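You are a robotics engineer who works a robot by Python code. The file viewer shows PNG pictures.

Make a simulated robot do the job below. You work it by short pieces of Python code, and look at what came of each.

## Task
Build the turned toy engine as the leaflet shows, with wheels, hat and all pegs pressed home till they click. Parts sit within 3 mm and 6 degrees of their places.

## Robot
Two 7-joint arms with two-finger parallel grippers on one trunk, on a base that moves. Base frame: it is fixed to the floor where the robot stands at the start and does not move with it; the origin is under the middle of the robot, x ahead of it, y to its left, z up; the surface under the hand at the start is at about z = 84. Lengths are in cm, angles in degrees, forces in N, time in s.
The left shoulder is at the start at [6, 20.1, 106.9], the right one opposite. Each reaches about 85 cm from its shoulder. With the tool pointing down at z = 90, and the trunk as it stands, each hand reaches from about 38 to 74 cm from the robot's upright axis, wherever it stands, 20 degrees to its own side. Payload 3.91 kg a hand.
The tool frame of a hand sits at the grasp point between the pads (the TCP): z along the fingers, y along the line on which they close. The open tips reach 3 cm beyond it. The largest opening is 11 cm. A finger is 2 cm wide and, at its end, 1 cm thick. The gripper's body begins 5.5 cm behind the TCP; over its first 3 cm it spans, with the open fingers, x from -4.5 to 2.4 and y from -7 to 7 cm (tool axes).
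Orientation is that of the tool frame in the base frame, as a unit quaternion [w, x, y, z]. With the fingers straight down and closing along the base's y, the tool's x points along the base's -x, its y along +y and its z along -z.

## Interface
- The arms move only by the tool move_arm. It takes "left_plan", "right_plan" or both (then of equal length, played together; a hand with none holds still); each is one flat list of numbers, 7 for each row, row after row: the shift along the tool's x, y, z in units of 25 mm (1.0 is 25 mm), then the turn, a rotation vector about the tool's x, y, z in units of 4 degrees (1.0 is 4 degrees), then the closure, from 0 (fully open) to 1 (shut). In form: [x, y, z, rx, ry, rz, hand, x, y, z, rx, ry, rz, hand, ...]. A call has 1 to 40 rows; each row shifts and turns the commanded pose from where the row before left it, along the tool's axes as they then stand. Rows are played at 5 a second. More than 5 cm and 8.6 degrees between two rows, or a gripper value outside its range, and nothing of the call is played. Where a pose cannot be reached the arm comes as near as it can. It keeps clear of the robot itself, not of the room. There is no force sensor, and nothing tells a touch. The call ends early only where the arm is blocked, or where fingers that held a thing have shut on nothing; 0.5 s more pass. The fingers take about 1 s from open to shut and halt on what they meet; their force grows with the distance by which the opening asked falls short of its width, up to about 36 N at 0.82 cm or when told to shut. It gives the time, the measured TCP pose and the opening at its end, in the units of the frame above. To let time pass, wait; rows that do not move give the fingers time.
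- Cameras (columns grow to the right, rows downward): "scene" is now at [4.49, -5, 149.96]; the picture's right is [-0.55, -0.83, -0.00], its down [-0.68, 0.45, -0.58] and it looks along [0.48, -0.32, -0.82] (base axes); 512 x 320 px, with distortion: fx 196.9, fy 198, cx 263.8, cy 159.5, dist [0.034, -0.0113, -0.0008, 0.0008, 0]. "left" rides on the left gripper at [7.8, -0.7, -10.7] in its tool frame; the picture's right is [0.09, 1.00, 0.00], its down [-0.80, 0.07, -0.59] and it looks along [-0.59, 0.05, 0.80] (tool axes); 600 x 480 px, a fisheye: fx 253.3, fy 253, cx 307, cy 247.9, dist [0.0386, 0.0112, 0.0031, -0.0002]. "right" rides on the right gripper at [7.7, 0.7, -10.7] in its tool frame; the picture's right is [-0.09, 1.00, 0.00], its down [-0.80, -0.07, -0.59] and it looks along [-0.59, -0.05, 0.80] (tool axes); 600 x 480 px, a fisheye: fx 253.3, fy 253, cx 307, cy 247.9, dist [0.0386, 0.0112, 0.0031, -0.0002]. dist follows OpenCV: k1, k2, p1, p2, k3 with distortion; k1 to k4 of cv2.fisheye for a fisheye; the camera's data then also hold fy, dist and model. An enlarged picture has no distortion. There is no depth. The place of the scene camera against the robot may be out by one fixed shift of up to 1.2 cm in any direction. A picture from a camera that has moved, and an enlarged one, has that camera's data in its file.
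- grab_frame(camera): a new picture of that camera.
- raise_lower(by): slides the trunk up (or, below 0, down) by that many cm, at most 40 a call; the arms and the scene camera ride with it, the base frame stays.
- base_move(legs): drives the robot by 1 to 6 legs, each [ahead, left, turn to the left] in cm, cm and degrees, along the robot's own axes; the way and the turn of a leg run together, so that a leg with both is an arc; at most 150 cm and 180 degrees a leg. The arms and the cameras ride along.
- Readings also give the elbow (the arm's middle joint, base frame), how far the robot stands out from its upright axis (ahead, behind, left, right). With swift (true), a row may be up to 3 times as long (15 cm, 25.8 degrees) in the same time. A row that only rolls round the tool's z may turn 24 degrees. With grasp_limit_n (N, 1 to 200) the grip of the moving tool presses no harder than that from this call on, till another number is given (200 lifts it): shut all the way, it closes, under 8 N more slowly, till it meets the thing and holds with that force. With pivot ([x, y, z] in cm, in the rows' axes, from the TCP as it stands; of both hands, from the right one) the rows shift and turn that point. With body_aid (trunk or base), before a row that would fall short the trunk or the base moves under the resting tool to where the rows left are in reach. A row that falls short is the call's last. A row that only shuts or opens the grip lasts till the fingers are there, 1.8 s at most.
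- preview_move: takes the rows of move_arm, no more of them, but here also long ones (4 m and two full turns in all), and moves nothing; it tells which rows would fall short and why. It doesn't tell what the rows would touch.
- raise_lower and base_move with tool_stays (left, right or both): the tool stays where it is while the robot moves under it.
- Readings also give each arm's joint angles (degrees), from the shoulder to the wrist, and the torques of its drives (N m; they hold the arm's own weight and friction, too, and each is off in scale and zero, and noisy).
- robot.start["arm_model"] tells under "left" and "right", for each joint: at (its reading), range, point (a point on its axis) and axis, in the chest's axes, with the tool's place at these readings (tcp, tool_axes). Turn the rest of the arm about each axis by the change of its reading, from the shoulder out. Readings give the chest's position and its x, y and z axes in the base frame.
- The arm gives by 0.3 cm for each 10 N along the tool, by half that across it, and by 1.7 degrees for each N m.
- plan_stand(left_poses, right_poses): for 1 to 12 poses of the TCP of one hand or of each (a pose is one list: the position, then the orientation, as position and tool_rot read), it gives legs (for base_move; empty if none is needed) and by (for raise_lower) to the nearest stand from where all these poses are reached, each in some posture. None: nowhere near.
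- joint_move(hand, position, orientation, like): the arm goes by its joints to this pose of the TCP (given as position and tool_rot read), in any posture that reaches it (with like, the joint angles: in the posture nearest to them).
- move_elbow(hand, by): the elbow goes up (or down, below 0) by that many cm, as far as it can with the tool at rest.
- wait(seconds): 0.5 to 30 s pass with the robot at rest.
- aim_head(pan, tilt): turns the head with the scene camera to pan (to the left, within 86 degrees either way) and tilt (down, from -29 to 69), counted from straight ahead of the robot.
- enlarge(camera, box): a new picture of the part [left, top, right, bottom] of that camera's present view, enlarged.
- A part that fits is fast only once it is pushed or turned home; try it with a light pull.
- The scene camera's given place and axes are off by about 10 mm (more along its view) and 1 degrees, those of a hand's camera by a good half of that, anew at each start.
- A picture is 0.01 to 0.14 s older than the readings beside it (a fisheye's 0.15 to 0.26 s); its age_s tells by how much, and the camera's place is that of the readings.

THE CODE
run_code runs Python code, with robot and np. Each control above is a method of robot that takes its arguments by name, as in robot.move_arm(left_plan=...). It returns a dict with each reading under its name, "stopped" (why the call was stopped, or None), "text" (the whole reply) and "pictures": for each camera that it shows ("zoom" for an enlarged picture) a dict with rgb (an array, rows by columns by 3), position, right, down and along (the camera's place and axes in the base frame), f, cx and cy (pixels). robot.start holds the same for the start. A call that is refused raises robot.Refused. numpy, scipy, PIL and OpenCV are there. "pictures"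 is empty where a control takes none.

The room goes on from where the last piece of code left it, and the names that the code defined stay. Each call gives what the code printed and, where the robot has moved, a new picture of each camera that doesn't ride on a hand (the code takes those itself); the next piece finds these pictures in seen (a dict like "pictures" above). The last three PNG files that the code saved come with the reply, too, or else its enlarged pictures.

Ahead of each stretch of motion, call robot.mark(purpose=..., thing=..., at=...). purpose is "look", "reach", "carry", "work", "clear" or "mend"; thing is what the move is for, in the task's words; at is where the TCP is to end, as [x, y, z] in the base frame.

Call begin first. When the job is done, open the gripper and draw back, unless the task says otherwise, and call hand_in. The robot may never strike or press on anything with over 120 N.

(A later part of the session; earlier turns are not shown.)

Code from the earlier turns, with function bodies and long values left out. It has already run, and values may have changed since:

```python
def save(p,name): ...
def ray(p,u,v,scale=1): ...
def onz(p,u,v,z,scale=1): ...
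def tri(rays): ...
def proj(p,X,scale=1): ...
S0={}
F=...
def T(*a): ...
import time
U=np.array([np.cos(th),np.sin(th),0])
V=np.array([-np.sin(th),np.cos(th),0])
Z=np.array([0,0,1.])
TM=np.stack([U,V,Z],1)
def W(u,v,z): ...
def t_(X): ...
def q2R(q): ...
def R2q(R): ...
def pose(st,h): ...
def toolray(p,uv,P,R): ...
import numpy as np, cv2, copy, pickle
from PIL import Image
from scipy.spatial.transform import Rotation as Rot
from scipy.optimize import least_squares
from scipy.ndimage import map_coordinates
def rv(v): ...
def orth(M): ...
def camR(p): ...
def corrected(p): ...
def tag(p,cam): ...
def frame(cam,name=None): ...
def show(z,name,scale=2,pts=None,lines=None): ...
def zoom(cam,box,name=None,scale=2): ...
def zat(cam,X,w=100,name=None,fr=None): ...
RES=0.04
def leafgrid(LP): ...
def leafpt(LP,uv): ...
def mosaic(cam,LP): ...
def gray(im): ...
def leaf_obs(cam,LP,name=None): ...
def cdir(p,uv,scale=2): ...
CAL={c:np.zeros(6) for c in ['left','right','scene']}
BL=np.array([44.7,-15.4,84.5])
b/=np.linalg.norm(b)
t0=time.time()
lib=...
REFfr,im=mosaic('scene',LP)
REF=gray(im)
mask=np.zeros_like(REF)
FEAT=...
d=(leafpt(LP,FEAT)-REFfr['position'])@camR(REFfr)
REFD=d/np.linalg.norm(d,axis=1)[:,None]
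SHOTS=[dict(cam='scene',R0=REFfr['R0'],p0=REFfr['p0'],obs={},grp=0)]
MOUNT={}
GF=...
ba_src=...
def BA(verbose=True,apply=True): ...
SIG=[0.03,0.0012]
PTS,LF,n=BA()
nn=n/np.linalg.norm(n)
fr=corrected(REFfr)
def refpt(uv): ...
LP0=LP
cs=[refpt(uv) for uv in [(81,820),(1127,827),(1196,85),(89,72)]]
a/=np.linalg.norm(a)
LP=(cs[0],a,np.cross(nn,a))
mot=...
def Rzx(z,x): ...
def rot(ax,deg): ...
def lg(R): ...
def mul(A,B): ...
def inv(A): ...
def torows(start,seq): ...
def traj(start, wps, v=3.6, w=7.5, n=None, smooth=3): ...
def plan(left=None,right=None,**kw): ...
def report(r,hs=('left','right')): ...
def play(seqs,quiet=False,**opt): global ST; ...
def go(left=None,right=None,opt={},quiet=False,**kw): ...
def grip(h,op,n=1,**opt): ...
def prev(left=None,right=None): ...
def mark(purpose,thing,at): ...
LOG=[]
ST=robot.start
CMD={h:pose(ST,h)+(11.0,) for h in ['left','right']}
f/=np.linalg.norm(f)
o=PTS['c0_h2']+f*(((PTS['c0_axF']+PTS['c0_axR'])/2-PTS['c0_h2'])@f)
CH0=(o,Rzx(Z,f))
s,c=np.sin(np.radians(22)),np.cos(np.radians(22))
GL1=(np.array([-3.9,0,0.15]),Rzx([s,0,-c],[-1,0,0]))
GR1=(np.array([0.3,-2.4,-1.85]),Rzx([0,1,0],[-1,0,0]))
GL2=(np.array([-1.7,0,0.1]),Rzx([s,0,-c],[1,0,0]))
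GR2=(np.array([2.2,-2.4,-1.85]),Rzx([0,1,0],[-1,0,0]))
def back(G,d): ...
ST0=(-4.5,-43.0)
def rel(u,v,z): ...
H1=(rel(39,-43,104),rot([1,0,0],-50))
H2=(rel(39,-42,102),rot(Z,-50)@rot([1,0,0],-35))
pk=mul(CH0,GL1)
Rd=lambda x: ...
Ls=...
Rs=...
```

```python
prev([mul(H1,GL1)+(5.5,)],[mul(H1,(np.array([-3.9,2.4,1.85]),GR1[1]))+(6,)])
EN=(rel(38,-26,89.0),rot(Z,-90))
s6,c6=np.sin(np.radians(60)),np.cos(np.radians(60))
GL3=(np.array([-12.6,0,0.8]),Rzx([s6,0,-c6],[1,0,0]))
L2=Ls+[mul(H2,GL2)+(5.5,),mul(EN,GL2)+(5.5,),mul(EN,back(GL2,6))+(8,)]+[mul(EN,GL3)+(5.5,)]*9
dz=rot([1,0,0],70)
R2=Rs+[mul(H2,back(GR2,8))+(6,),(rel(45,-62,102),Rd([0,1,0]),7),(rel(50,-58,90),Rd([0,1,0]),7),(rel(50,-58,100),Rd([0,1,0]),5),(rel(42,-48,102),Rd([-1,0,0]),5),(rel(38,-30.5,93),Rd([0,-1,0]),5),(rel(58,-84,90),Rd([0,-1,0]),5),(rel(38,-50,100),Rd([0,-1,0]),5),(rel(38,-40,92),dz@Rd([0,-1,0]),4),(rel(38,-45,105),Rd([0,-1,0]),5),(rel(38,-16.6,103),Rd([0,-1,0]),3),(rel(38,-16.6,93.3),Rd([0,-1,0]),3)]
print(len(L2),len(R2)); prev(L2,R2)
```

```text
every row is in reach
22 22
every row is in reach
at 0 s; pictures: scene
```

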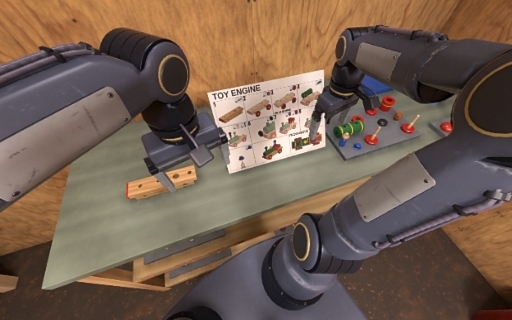

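```python
col=r'''
def gboxes(op):
    B=[((-4.5,-6.8,-10),(2.7,6.8,-5.5)),((-4.6,-4.6,-25),(4.6,4.6,-10)),((6.3,-2.7,-13.8),(10.4,2.7,-9.3)),((3,-1,-13.5),(7,1,-10.5))]
    for s in (1,-1):
        for x,t,z0,z1 in [(1,1.1,0.4,3),(1,1.7,-4,0.4),(1.4,2.0,-7.5,-4)]:
            y=sorted([s*op/2,s*(op/2+t)]); B.append(((-x,y[0],z0),(x,y[1],z1)))
    return np.array(B,float)
def bpts(B,d=0.8):
    out=[]
    for lo,hi in B:
        g=np.stack(np.meshgrid(*[np.linspace(a,b,max(2,int((b-a)/d)+1)) for a,b in zip(lo,hi)]),-1).reshape(-1,3); out.append(g[((g==lo)|(g==hi)).any(1)])
    return np.concatenate(out)
def gpts(A): return bpts(gboxes(A[2]))@A[1].T+A[0]
def dbox(P,A,B):
    Q=(P-A[0])@A[1]; return min(np.linalg.norm(np.maximum(np.maximum(lo-Q,Q-hi),0),axis=1).min() for lo,hi in B)
def dhands(A,B): return round(float(dbox(gpts(A),B,gboxes(B[2]))),2)
def dleaf(A): return round(float(dbox(gpts(A),(LP[0],np.stack([LP[1],LP[2],np.cross(LP[1],LP[2])],1)),np.array([((0,0,-3),(42,30,0))]))),2)
'''
exec(col)
print('ho1',dhands(GL1+(7.5,),GR1+(5.7,)),'ho2',dhands(GL2+(7.5,),GR2+(5.7,)),'barrel',dhands(GL3+(5.5,),(np.array([-9.4,0,4.3]),Rd([1,0,0]),4.5)))
wp=[back(pk,7)+(8,)]
sq=plan(left=wp); print(len(sq['left']),min(dleaf(a) for a in sq['left']),dleaf(pk+(8,)))
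mark('reach','chassis',pk[0]); r=play(sq); print(r['text'])
def addshot(c,grp):
    fr,obs=leaf_obs(c,LP); SHOTS.append(dict(cam=c,R0=fr['R0'],p0=fr['p0'],obs=obs,grp=grp)); print(c,'shot',len(SHOTS)-1,len(obs)); return fr
fr=addshot('left',0); show(fr,'a.png',2,pts=list(PTS.values()))
P_,R_=pose(ST,'left'); print(R_.T@(fr['p0']-P_),(R_.T@fr['R0']).T.round(4).tolist())
z1=zat('left',[PTS['c0_h3']],170,'b.png')
```

```text
ho1 1.97 ho2 1.84 barrel 0.66
14 4.1 4.56
left at [50.694 13.567 94.38 ] err(uvz) [-0.044  0.197  0.188] rot [ 0.028 -0.245  0.079] open 8.02 j [-44.0, 60.3, -22.0, 73.5, -21.0, 66.6, 117.1]
clock: 3.8
left_position: [52.47, 0.9, 94.38]
left_tool_rot: [0.151, -0.61, 0.769, 0.117]
left_opening: 8.02
left_joint angles: [-44.0, 60.3, -22.0, 73.5, -21.0, 66.6, 117.1]
left_joint torques: [-6.43, -14.71, 0.33, -6.11, -0.49, 0.16, 0.0]
left_elbow: [27.15, 6.86, 129.74]
right_position: [29.83, -43.12, 109.49]
right_tool_rot: [0.0, 0.001, 1.0, 0.001]
right_opening: 11.02
right_joint angles: [29.7, -6.3, 0.0, 103.6, -18.1, 73.4, -25.9]
right_joint torques: [-1.16, -7.16, 1.68, -5.65, -0.02, 0.03, 0.06]
right_elbow: [2.9, -30.13, 139.17]
left joints allow a turn about the tool's z of: [310.0, -100.0]
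trunk travel left (down, up): [-51.3, 7.7]
robot x, y, heading: [0.17, 0.32, -0.2]
stands out: [58.0, 28.7, 29.8, 50.1]
chest position: [0.15, -0.12, 106.97]
chest axes: [[1.0, 0.0, -0.0015], [0.0, 1.0, 0.0012], [0.0015, -0.0012, 1.0]]
head pan, tilt: [-33.5, 54.7]
left shot 3 0
[  7.699  -0.639 -10.662] [[0.0881, 0.9961, 0.0034], [-0.8024, 0.0729, -0.5923], [-0.5903, 0.0495, 0.8057]]
at 4 s; pictures: scene, a.png, b.png
```

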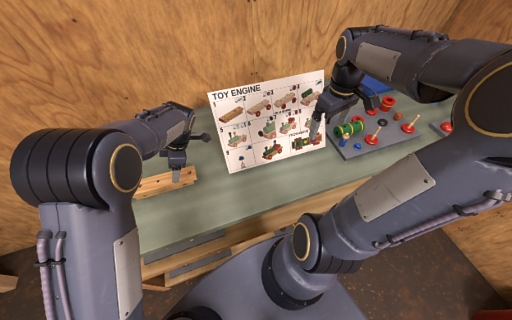

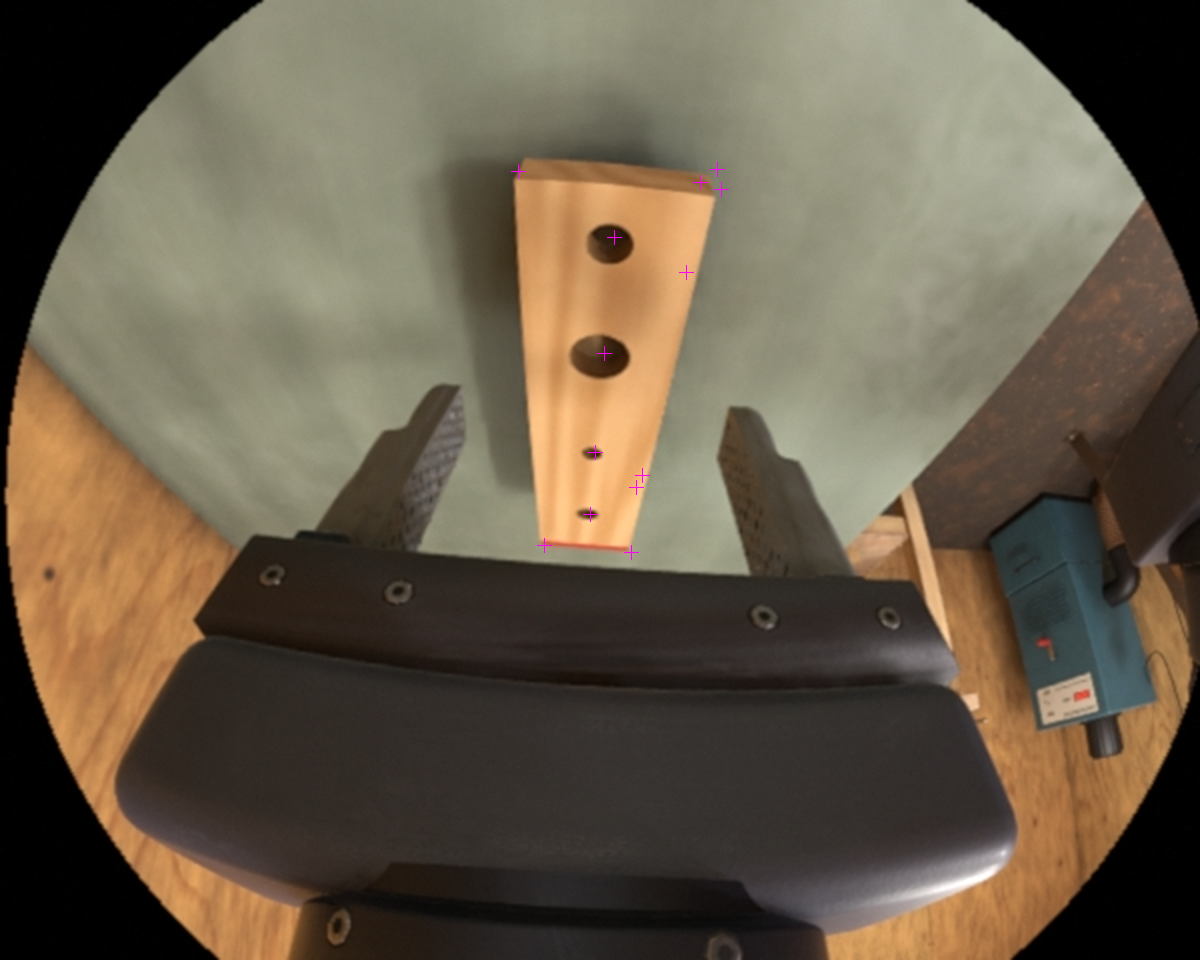

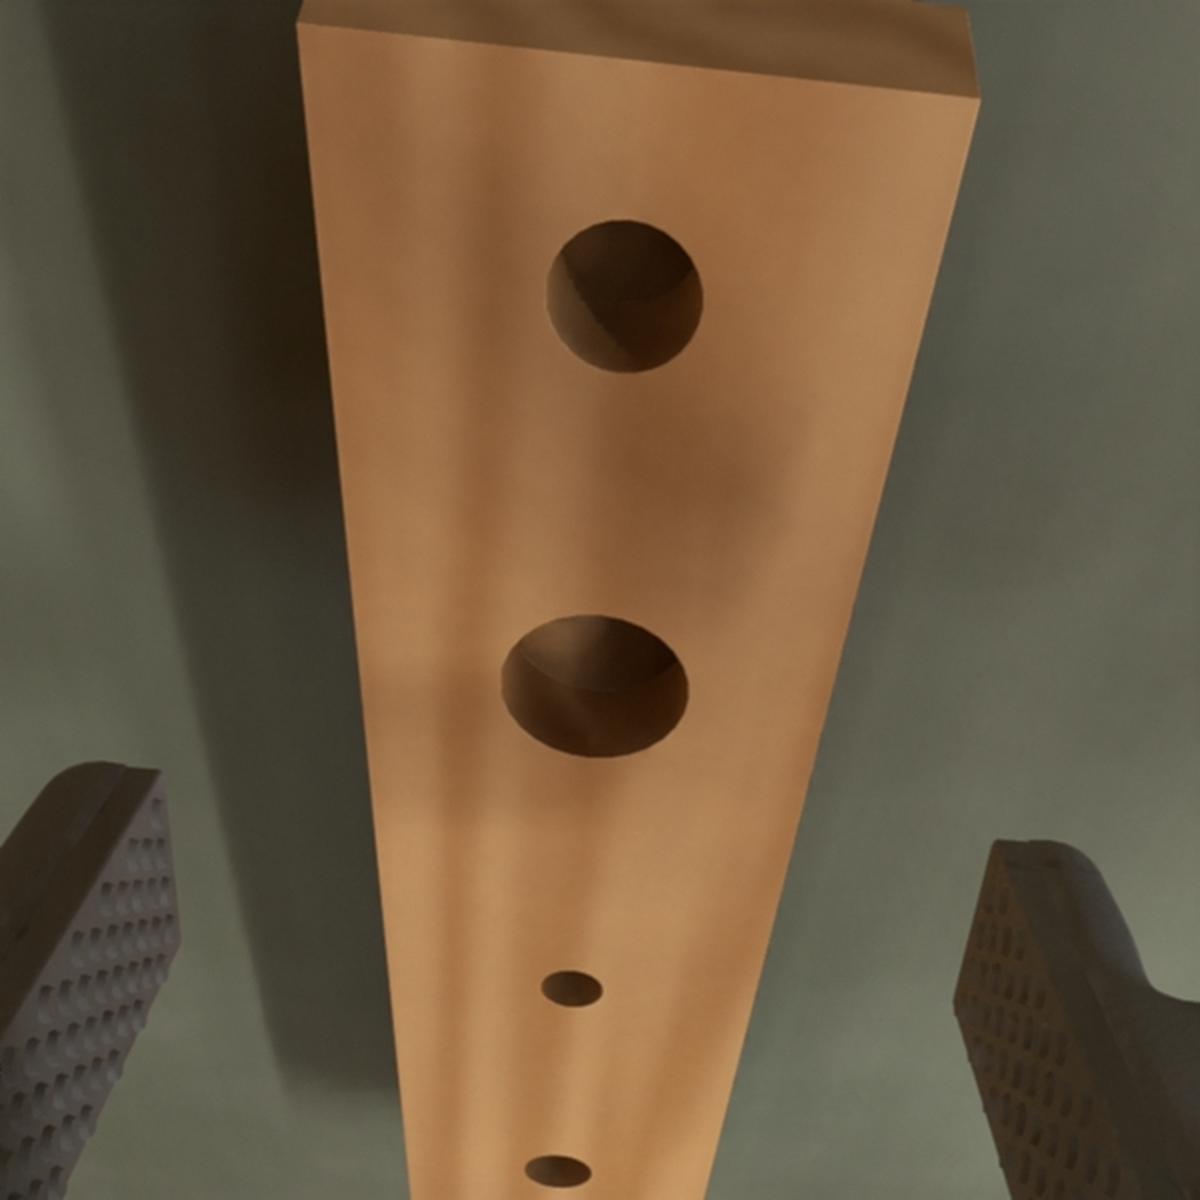

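```python
vis=r'''
def basis(n):
    n=np.array(n,float); n/=np.linalg.norm(n); a=np.cross(n,[0.3,0.5,0.81] if abs(n@[0.3,0.5,0.81])<0.95 else [1,0,0]); a/=np.linalg.norm(a); return a,np.cross(n,a),n
def circ(c,n,r,N=72,toward=None,half=180):
    a,b,n=basis(n)
    if toward is not None:
        a=np.array(toward,float)-n*(n@toward); a/=np.linalg.norm(a); b=np.cross(n,a)
    t=np.radians(np.linspace(-half,half,N,endpoint=half<180)); return c+r*(np.outer(np.cos(t),a)+np.outer(np.sin(t),b))
def seg(a,b,N=20): return np.linspace(np.array(a,float),np.array(b,float),N)
def edges(z,C,rng,thr=3.0):
    if 'fl' not in z: z['fl']=cv2.GaussianBlur(np.sqrt(z['rgb'].astype(np.float32)+10)*20,(0,0),0.8)
    uv=proj(z,C); t=np.gradient(uv,axis=0); t/=np.linalg.norm(t,axis=1)[:,None]+1e-9; nr=np.stack([t[:,1],-t[:,0]],1)
    s=np.arange(-rng-1,rng+1.01,0.5); prof=0
    for k in (-1,0,1):
        P=uv[:,None]+s[None,:,None]*nr[:,None]+k*t[:,None]
        prof=prof+np.stack([map_coordinates(z['fl'][...,c],[P[...,1],P[...,0]],order=1,mode='nearest') for c in range(3)],-1)/3
    g=np.linalg.norm(prof[:,2:]-prof[:,:-2],axis=2); s=s[1:-1]; i=(g*(1-0.3*(s/rng)**2)).argmax(1); ar=np.arange(len(uv)); ii=np.clip(i,1,len(s)-2)
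    a,b,c=g[ar,ii-1],g[ar,ii],g[ar,ii+1]; off=s[ii]+np.clip(0.25*(a-c)/np.minimum(a-2*b+c,-1e-6),-.5,.5)
    e=uv+off[:,None]*nr; H,Wd=z['rgb'].shape[:2]
    ok=(i==ii)&(b>thr)&(e[:,0]>2)&(e[:,0]<Wd-3)&(e[:,1]>2)&(e[:,1]<H-3)
    return e,nr,ok
def fit(model,x0,rngs=(14,7,3,2),prior=None,thr=3.0,verbose=True):
    # model(x) -> list of (picture, curve)
    x=np.array(x0,float)
    for rng in rngs:
        E=[edges(z,C,rng,thr) for z,C in model(x)]
        def res(x):
            r=[(((proj(z,C)-e)*nr).sum(1))[ok] for (z,C),(e,nr,ok) in zip(model(x),E)]
            return np.concatenate(r+([np.atleast_1d(prior(x))] if prior else []))
        sol=least_squares(res,x,loss='cauchy',f_scale=max(rng/4,0.6),x_scale='jac'); x=sol.x
    if verbose: print('fit n',sum(int(e[2].sum()) for e in E),'/',sum(len(e[2]) for e in E),'median px',round(float(np.median(abs(sol.fun))),2))
    return x
def overlay(model,x,z,name): show(z,name,2,lines=[C for zz,C in model(x) if zz is z])
def onplane(z,uv,c,n,scale=2):
    o,d=ray(z,*uv,scale); return o+d*((c-o)@n)/(d@n)
def cfit(z,c,n,r,uv=None,rngs=(12,6,3,2),**kw):
    if uv is not None: c=onplane(z,uv,c,n)
    a,b,n=basis(n); x=fit(lambda x:[(z,circ(c+x[0]*a+x[1]*b,n,x[2],**kw))],[0,0,r],rngs,verbose=False); return c+x[0]*a+x[1]*b,x[2]
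def ddir(z,X):
    d=camR(z).T@(X-z['position']); return d/np.linalg.norm(d)
'''
exec(vis)
HR=dict(h1=0.62,h2=0.48,h3=1.1,h4=0.7)
for k in S0: S0[k]=corrected(S0[k])
for k,uv in dict(h4=(625,296),h3=(595,686),h2=(571,988),h1=(558,1171)).items():
    c,r_=cfit(z1,PTS['c0_'+k],Z,HR[k],uv); SHOTS[3]['obs']['c0_'+k]=ddir(z1,c); o_=[round(r_,3)]
    for i,kk in enumerate(['ch_s','ch_l','ch_r']):
        if 'c0_'+k in SHOTS[i]['obs']:
            c,r_=cfit(S0[kk],PTS['c0_'+k],Z,HR[k],rngs=(5,3,2)); SHOTS[i]['obs']['c0_'+k]=ddir(S0[kk],c); o_.append(round(r_,3))
    print(k,o_)
for k in ['axF','axR']:
    for i,kk in enumerate(['ch_s','ch_l','ch_r']):
        c,r_=cfit(S0[kk],PTS['c0_'+k],CH0[1][:,1],0.7,rngs=(4,3,2)); SHOTS[i]['obs']['c0_'+k]=ddir(S0[kk],c); print(k,r_)
for k,uv in dict(rearFar=(297,23),rearNear=(980,99),rearNearLow=(968,8)).items(): SHOTS[3]['obs']['c0_'+k]=cdir(z1,uv)
GF+=[('left','tip',1,-1,8.02,cdir(z1,(162,768))),('left','tip',-1,-1,8.02,cdir(z1,(181,941))),('left','tip',1,1,8.02,cdir(z1,(995,838))),('left','tip',-1,1,8.02,cdir(z1,(952,1003)))]
addshot('scene',0); addshot('right',0)
SIG=[0.07,0.002]; PTS,LF,n=BA()
for k,v in PTS.items(): print(k,t_(v))
z=zoom('scene',[400,60,512,160],'a.png')
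```

```text
h4 [np.float64(0.717), np.float64(0.713), np.float64(0.711), np.float64(0.707)]
h3 [np.float64(1.108), np.float64(1.115), np.float64(1.111), np.float64(1.109)]
h2 [np.float64(0.456), np.float64(0.457), np.float64(0.454)]
h1 [np.float64(0.597), np.float64(0.614), np.float64(0.607), np.float64(0.608)]
axF 0.6947102883695173
axF 0.6842967800575273
axF 0.6657514908630658
axR 0.6964391370728397
axR 0.6970005083727877
axR 0.667458843793989
scene shot 4 220
right shot 5 64
left [0.542 0.08  0.204] [-0.411 -0.182 -0.071] sd [0.01  0.053 0.078] [0.16  0.046 0.039]
right [-0.456  0.142 -0.147] [0.071 0.429 0.125] sd [0.018 0.054 0.079] [0.164 0.068 0.041]
scene [-1.046  0.805 -0.111] [ 0.621 -0.16  -0.549] sd [0.136 0.168 0.125] [0.166 0.127 0.108]
grip [ 0.967  2.987  2.311  2.52   4.59  -6.322  0.042] rms 0.37 G [[-0.0, 0.0, -0.0]]
0 scene 12 rms 0.7 [ 0.002  0.006 -0.001] [-0.005 -0.004  0.001]
1 left 105 rms 0.59 [0.066 0.126 0.039] [-0.056 -0.033  0.042]
2 right 78 rms 0.3 [-0.083 -0.004  0.002] [-0.014  0.082  0.085]
3 left 7 rms 0.17 [-0.011 -0.098  0.067] [ 0.051 -0.004 -0.006]
4 scene 220 rms 0.05 [-0.003 -0.    -0.   ] [ 0.    -0.     0.004]
5 right 64 rms 0.27 [ 0.023 -0.015 -0.138] [-0.071  0.004  0.053]
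c0_axF [47.924 26.85  85.049]
c0_axR [48.093 13.24  85.012]
c0_botFrontNear [47.867 29.948 83.861]
c0_botRearNear [48.122 10.051 83.859]
c0_frontFar [53.369 31.82  87.659]
c0_frontNear [47.889 31.761 87.634]
c0_h1 [50.717 27.413 87.586]
c0_h2 [50.774 21.599 87.586]
c0_h3 [50.837 15.475 87.602]
c0_h4 [50.884 10.668 87.612]
c0_rearFar [53.696  8.711 87.612]
c0_rearNear [48.107  8.659 87.575]
c0_rearNearLow [48.098  8.654 86.025]
at 4 s; pictures: a.png
```

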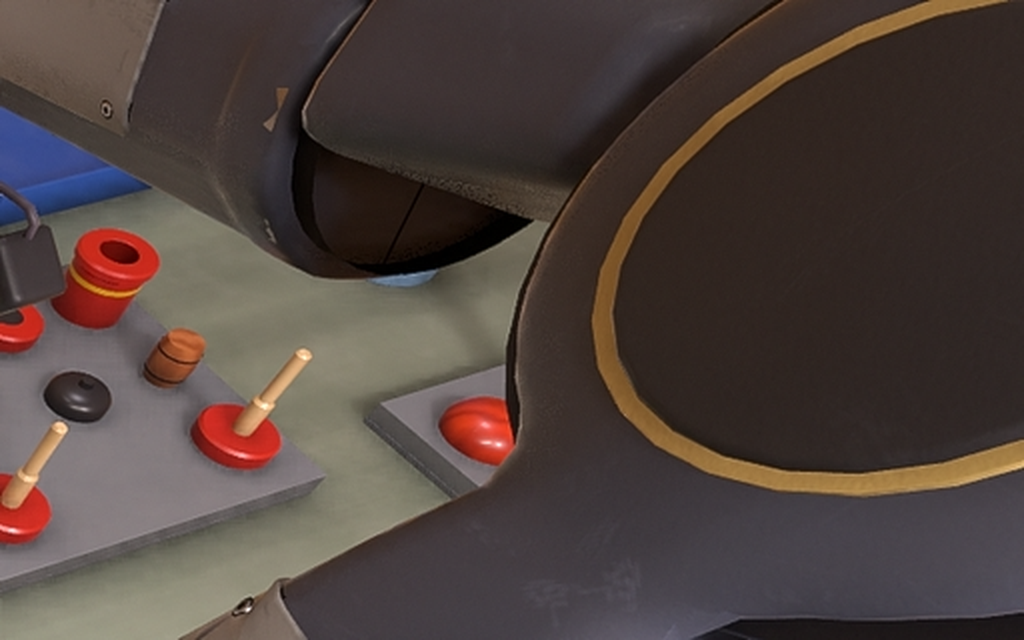

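```python
go(left=[pk+(7.5,2.5)],smooth=2)
grip('left',0)
H1r=(rel(38.5,-43,105),rot([1,0,0],-50))
tgt=mul(H1r,GL1)
sq=plan(left=[(pk[0]+Z*7,pk[1],0,2.5),tgt+(0,)]); print(len(sq['left']),min(dleaf(a[:2]+(5.6,)) for a in sq['left']))
assert 5.0<ST['left_opening']<5.9
mark('carry','chassis',tgt[0]); play(sq)
fr=frame('left'); show(fr,'a.png',2)
```

```text
left at [50.509 16.128 87.68 ] err(uvz) [-0.197  0.136 -0.022] rot [0.217 0.15  0.319] open 7.59 j [-40.0, 65.7, -23.0, 76.1, -21.5, 57.9, 117.7]
left at [50.729 16.235 87.84 ] err(uvz) [0.024 0.243 0.138] rot [0.119 0.17  0.579] open 5.64 j [-40.1, 65.6, -23.0, 76.0, -21.4, 57.9, 117.8]
18 4.62
left at [ 37.847   9.787 105.29 ] err(uvz) [-0.064  0.216  0.194] rot [0.226 0.087 0.596] open 5.6 j [32.6, 22.6, 59.8, 129.4, -15.0, 6.4, 40.2]
at 10 s; pictures: scene, a.png
```

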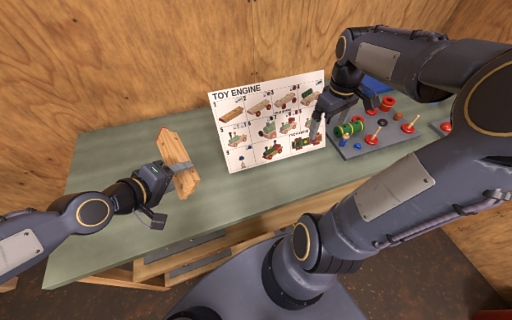

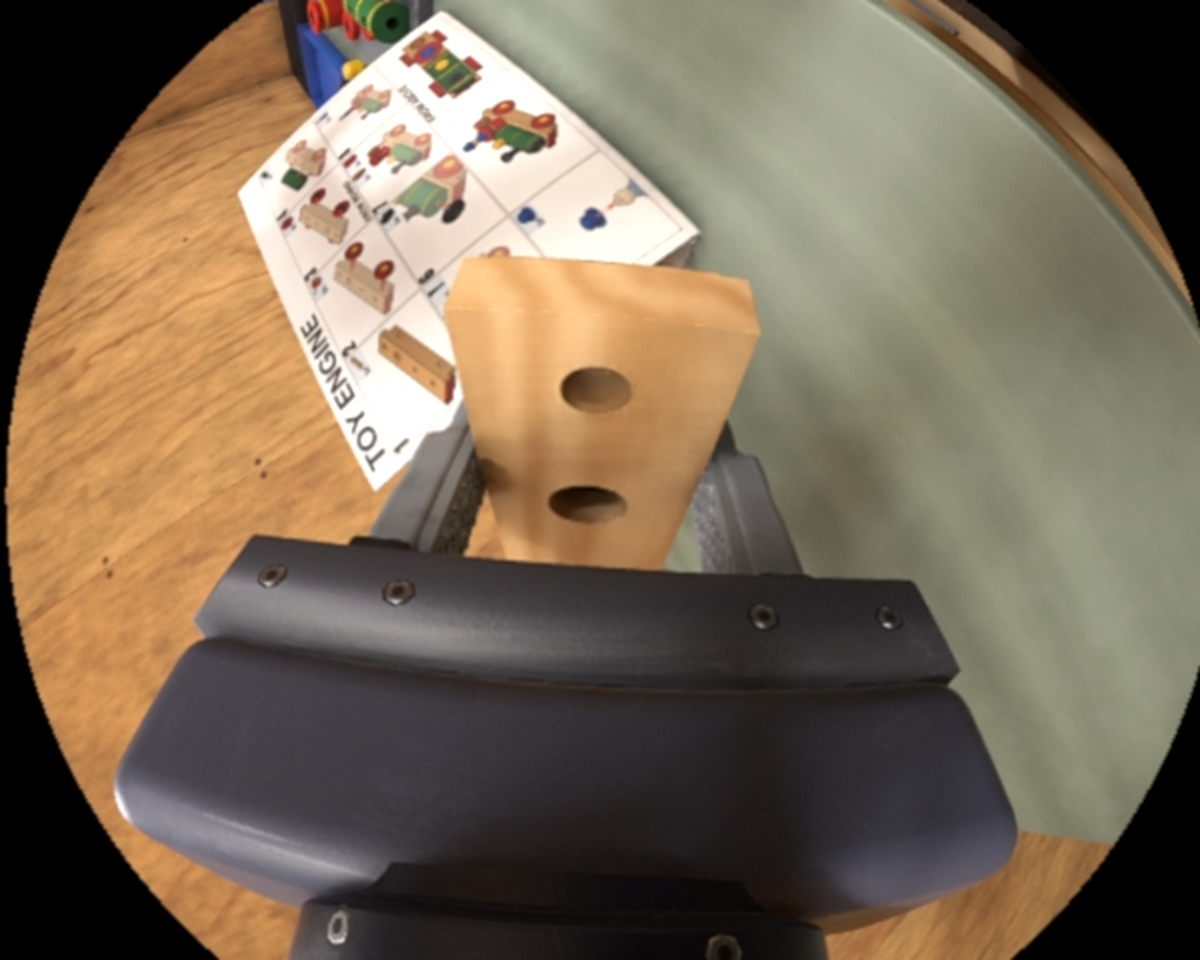

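```python
addshot('left',0); addshot('scene',0); addshot('right',0)
print(ST['text'])
def basepose(st):
    x,y,h=st['robot x, y, heading']; return np.array([x,y,0.]),rot(Z,h)
def chest(st): return np.array(st['chest position']),orth(np.array(st['chest axes']).T)
B0=basepose(ST); C0=chest(ST)
mark('carry','chassis',mul((W(-4.5,-43,0),TM),CMD['left'][:2])[0])
r=robot.base_move(legs=[[-4.5,0,-14],[0,-42.5,0]]); ST=r; print(r['text'])
```

```text
left shot 6 185
scene shot 7 220
right shot 8 65
clock: 10.5
left_position: [39.09, 0.34, 105.29]
left_tool_rot: [0.175, -0.085, 0.89, -0.412]
left_opening: 5.6
left_joint angles: [32.6, 22.6, 59.8, 129.4, -15.0, 6.4, 40.2]
left_joint torques: [-3.8, -6.85, 5.13, -6.13, -0.1, -1.27, -0.17]
left_elbow: [17.03, 37.36, 134.15]
right_position: [29.85, -43.06, 109.5]
right_tool_rot: [0.0, 0.001, 1.0, 0.001]
right_opening: 11.02
right_joint angles: [29.7, -6.2, 0.0, 103.5, -18.1, 73.4, -25.9]
right_joint torques: [-1.34, -7.95, 1.73, -5.46, -0.05, 0.0, 0.09]
right_elbow: [3.03, -29.93, 139.0]
left joints allow a turn about the tool's z of: [270.0, -210.0]
trunk travel left (down, up): [-51.3, 7.7]
robot x, y, heading: [0.17, 0.32, -0.2]
stands out: [41.2, 28.7, 45.1, 50.0]
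chest position: [0.15, -0.01, 106.93]
chest axes: [[1.0, 0.0001, -0.0012], [-0.0001, 1.0, 0.0004], [0.0012, -0.0004, 1.0]]
head pan, tilt: [-33.5, 54.7]
clock: 14.0
left_position: [23.06, -49.69, 105.21]
left_tool_rot: [0.121, 0.029, 0.892, -0.435]
left_opening: 5.6
left_joint angles: [33.9, 23.2, 60.9, 129.6, -15.1, 6.2, 39.6]
left_joint torques: [-4.37, -8.1, 4.95, -6.67, -0.1, -1.3, -0.09]
left_elbow: [11.1, -7.94, 133.71]
right_position: [3.66, -89.39, 109.64]
right_tool_rot: [0.0, 0.122, 0.993, -0.001]
right_opening: 11.02
right_joint angles: [29.6, -6.3, 0.1, 103.6, -18.1, 73.4, -25.8]
right_joint torques: [-0.71, -6.78, 1.3, -5.97, 0.03, -0.05, 0.03]
right_elbow: [-19.74, -70.34, 139.2]
trunk travel left (down, up): [-51.3, 7.7]
robot x, y, heading: [-14.87, -40.49, -14.3]
stands out: [41.1, 28.7, 45.6, 49.8]
chest position: [-14.69, -40.65, 106.95]
chest axes: [[0.9694, -0.2453, -0.0012], [0.2453, 0.9694, -0.0003], [0.0012, 0.0001, 1.0]]
head pan, tilt: [-33.5, 54.7]
at 14 s; pictures: scene, 136_zoom.png, 137_zoom.png, 138_zoom.png
```

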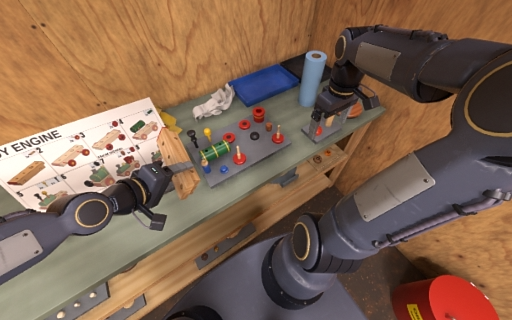

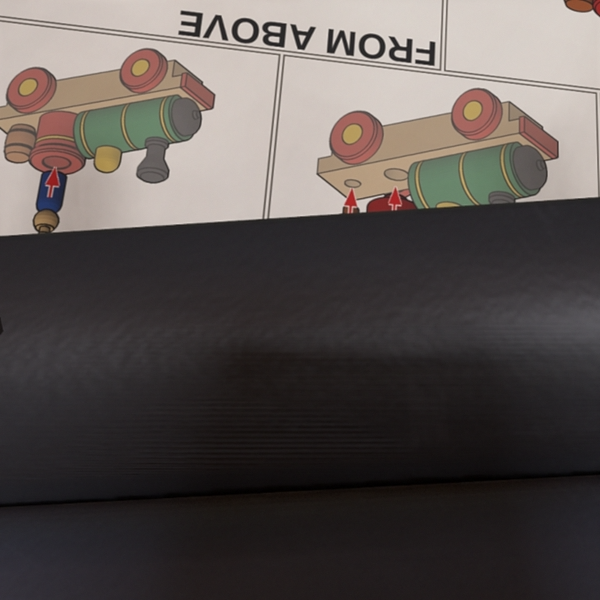

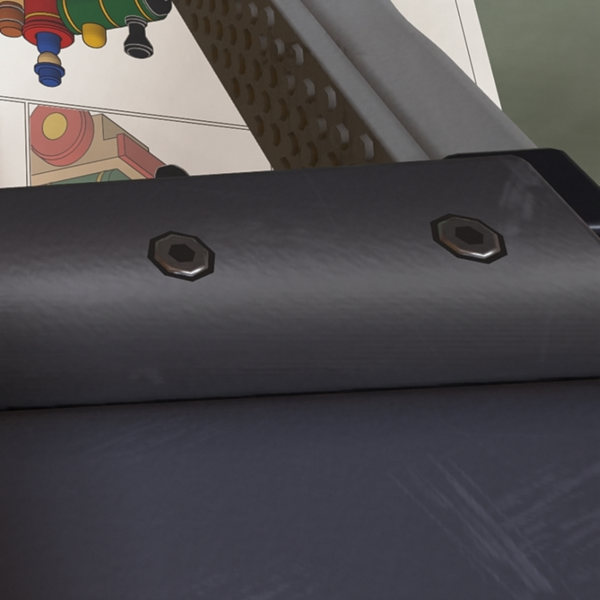

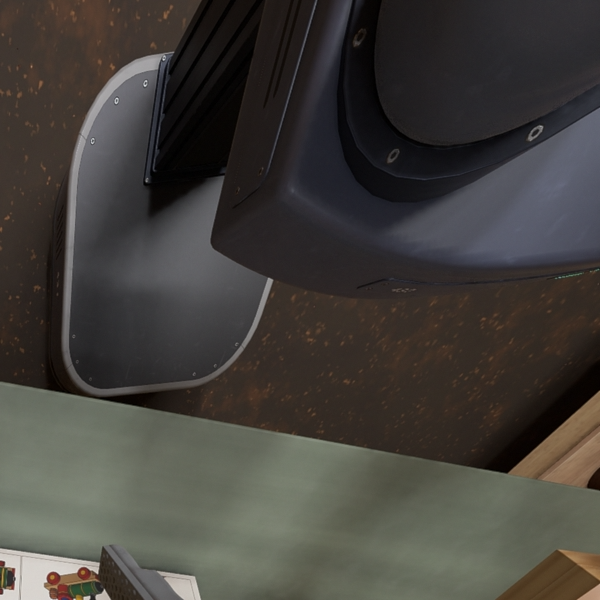

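```python
CMD={'left':pose(ST,'left')+(0,),'right':pose(ST,'right')+(11.0,)}
frL=addshot('left',1); frS=addshot('scene',1)
for s in SHOTS:
    if s['cam']!='left': print(s['cam'],s['p0'],s['R0'][:,2].round(4).tolist())
PTS,LF,n=BA()
S1={}
S1['a']=zat('scene',[W(47,-60,88)],80,'a.png'); S1['b']=zat('scene',[W(49,-78,88)],80,'b.png')
frR=frame('right'); Image.fromarray(np.hstack([frL['rgb'],frR['rgb']])).save('c.png')
```

```text
left shot 9 68
scene shot 10 139
scene [  4.49  -5.   149.96] [0.4814, -0.3181, -0.8167]
right [ 22.15 -42.41 120.17] [0.5926, -0.052, -0.8038]
scene [  4.58  -5.04 149.96] [0.481, -0.3179, -0.8171]
right [ 22.11 -42.48 120.35] [0.5903, -0.0502, -0.8056]
scene [  4.53  -4.92 149.96] [0.4812, -0.3185, -0.8167]
right [ 22.04 -42.48 120.23] [0.591, -0.051, -0.805]
scene [-11.61 -46.33 149.96] [0.3883, -0.4274, -0.8164]
left [0.547 0.142 0.078] [-0.338 -0.19  -0.04 ] sd [0.009 0.042 0.064] [0.106 0.044 0.035]
right [-0.449  0.203 -0.278] [0.145 0.389 0.128] sd [0.017 0.043 0.065] [0.112 0.062 0.039]
scene [-1.062  0.621 -0.197] [ 0.516 -0.097 -0.551] sd [0.086 0.113 0.11 ] [0.112 0.089 0.076]
grip [ 0.972  2.939  2.256  2.562  4.667 -6.38   0.071] rms 0.38 G [[0.2088, 0.2416, 0.0], [-0.0, -0.0, -0.0]]
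0 scene 12 rms 0.71 [-0.003  0.01  -0.016] [-0.042 -0.018 -0.021]
1 left 105 rms 0.59 [0.098 0.056 0.046] [-0.093 -0.027  0.015]
2 right 78 rms 0.3 [-0.095 -0.024  0.038] [-0.036  0.085  0.045]
3 left 7 rms 0.17 [-0.05  -0.11   0.084] [ 0.065  0.007 -0.035]
4 scene 220 rms 0.05 [-0.005 -0.002 -0.007] [-0.032 -0.008 -0.015]
5 right 64 rms 0.27 [ 0.012 -0.036 -0.101] [-0.091  0.011  0.017]
6 left 185 rms 0.33 [-0.02   0.039 -0.072] [ 0.09  -0.063  0.057]
7 scene 220 rms 0.04 [ 0.     0.005 -0.002] [-0.037 -0.008 -0.017]
8 right 65 rms 0.29 [0.07  0.046 0.018] [-0.039  0.024  0.038]
9 left 68 rms 0.41 [-0.007  0.008 -0.025] [ 0.137 -0.026 -0.076]
10 scene 139 rms 0.18 [ 0.006 -0.009  0.024] [0.124 0.005 0.059]
at 14 s; pictures: a.png, b.png, c.png
```

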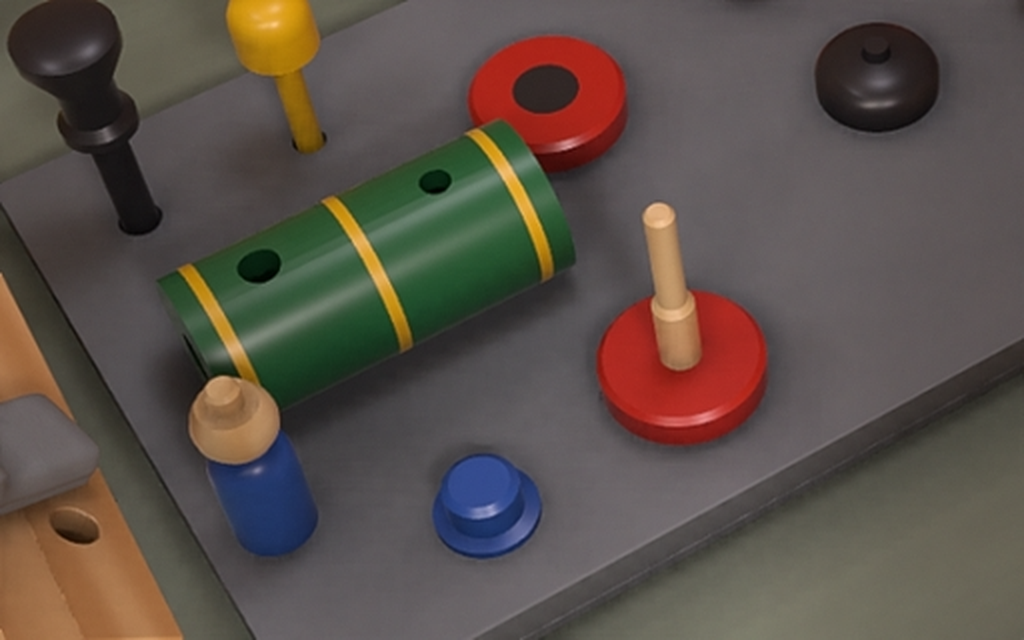

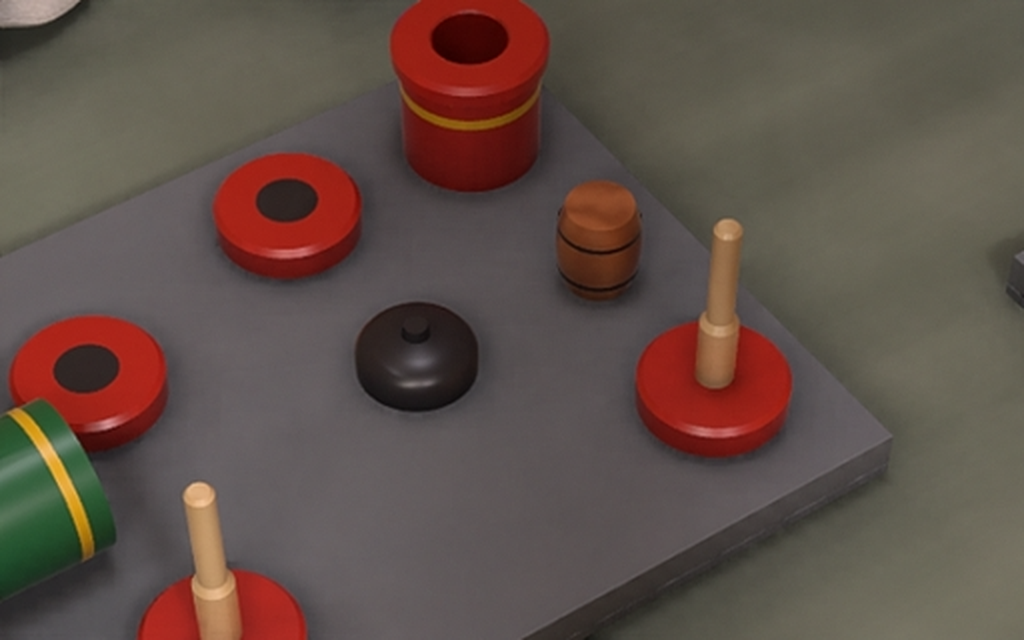

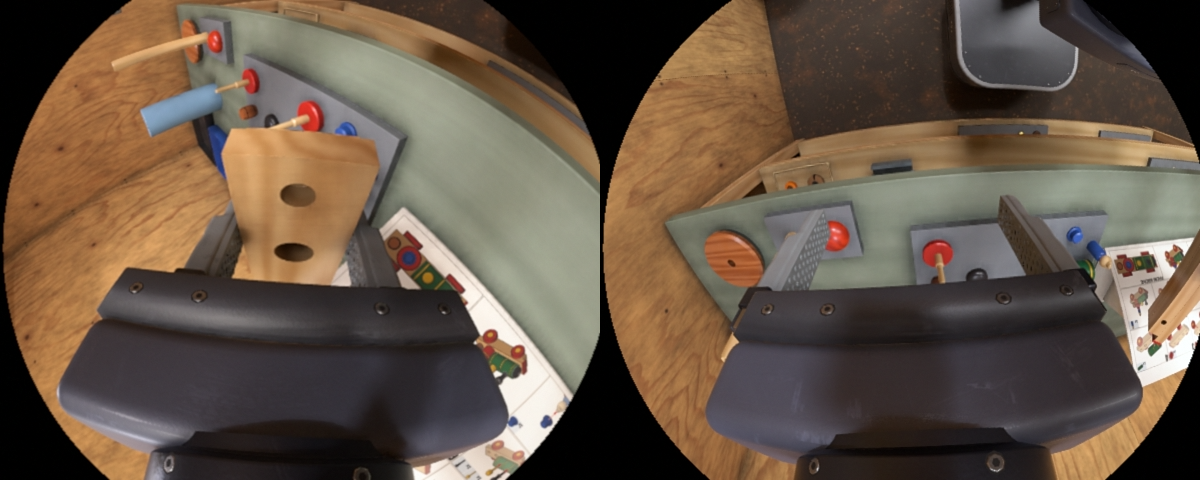

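```python
ba_src=ba_src.replace("        if parts: return out,LF,n","        if parts:\n            for s,ps in zip(SHOTS,poses): s['pose']=ps\n            return out,LF,n"); exec(ba_src)
def asshot(z,i):
    q=dict(z); q['position'],R=SHOTS[i]['pose']; q['right'],q['down'],q['along']=R.T; return q
OB={'hat':[('p1_s',(529,508)),('p1_r',(607,245)),('a',(481,483))],
'drv':[('p1_s',(355,338)),('p1_r',(812,553)),('a',(222,390))],
'bh1':[('p1_s',(312,228)),('p1_r',(760,740)),('a',(259,265))],
'bh2':[('p1_s',(495,175)),('p1_r',(454,706)),('a',(435,181))],
'matc2':[('p0_s',(745,367)),('p0_r',(135,695)),('b',(892,437))],
'wA':[('p1_r',(350,783)),('a',(546,88))],
'wB':[('p0_r',(520,1033)),('b',(287,200))],
'ax1':[('p1_s',(855,238)),('p0_r',(499,880)),('a',(659,214))],
'ax2':[('p2_s',(878,368)),('p0_r',(67,826)),('b',(728,229))],
'cab':[('p2_s',(434,124)),('p0_r',(357,1047)),('b',(470,38))],
'barrel':[('p2_s',(596,335)),('p0_r',(303,928)),('b',(601,206))],
'door':[('p2_s',(357,438)),('p0_r',(455,937)),('b',(415,325))],
'domefoot':[('p1_r',(747,914)),('a',(310,142))],
'funfoot':[('p1_s',(54,173)),('a',(140,218))]}
SI={'p0_s':0,'p1_s':0,'p2_s':0,'p0_r':2,'p1_r':2,'a':10,'b':10}
for nme,l in OB.items():
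    for k,uv in l: SHOTS[SI[k]]['obs'][nme]=cdir({**S0,**S1}[k],uv)
PTS,LF,n=BA(verbose=False)
for k in OB: print(k,t_(PTS[k]),[np.round(proj(asshot({**S0,**S1}[kk],SI[kk]),PTS[k],2)[0]-uv,1).tolist() for kk,uv in OB[k]])
S1['L1']=zat('left',[PTS['ax1']-Z*4,PTS['ax2']-Z*4],130,'a.png')
S1['R1']=zat('right',[PTS['ax2']-Z*5],90,'b.png')
S1['ch']=zat('scene',[CMD['left'][0]+U*4],130,'c.png')
```

```text
hat [ 42.534 -56.431  87.336] [[2.5, -0.2], [0.8, 0.3], [0.2, -0.0]]
drv [ 45.586 -50.953  92.627] [[1.1, -0.9], [0.3, 0.2], [0.4, 0.6]]
bh1 [ 50.874 -53.83   90.559] [[0.5, -0.5], [-0.0, 0.4], [0.3, 1.4]]
bh2 [ 51.016 -59.654  90.563] [[0.8, -0.3], [0.2, 0.3], [0.2, 0.7]]
matc2 [ 39.592 -86.878  85.641] [[1.6, -0.5], [0.7, 0.1], [-0.3, -0.0]]
wA [ 55.599 -65.255  87.184] [[-0.1, 0.1], [0.1, 0.3]]
wB [ 58.742 -74.732  87.308] [[-0.0, 0.0], [0.0, 0.1]]
ax1 [ 43.644 -63.764  93.819] [[-0.8, 0.5], [-0.1, 0.0], [0.0, 0.2]]
ax2 [ 44.072 -82.681  93.889] [[-0.2, -0.6], [0.3, -0.5], [-0.2, -1.7]]
cab [ 59.004 -82.556  90.74 ] [[-0.2, 1.2], [-0.1, 0.2], [0.1, 0.4]]
barrel [ 51.109 -82.839  88.876] [[-4.5, 5.8], [-1.2, 1.0], [0.6, 2.2]]
door [ 51.042 -75.299  87.407] [[-4.8, 0.0], [-0.7, 0.2], [0.6, 2.4]]
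domefoot [ 59.059 -57.989  85.763] [[0.3, -0.6], [-0.3, -1.6]]
funfoot [ 58.868 -51.96   85.863] [[-0.0, -0.4], [0.1, 0.3]]
at 14 s; pictures: a.png, b.png, c.png
```

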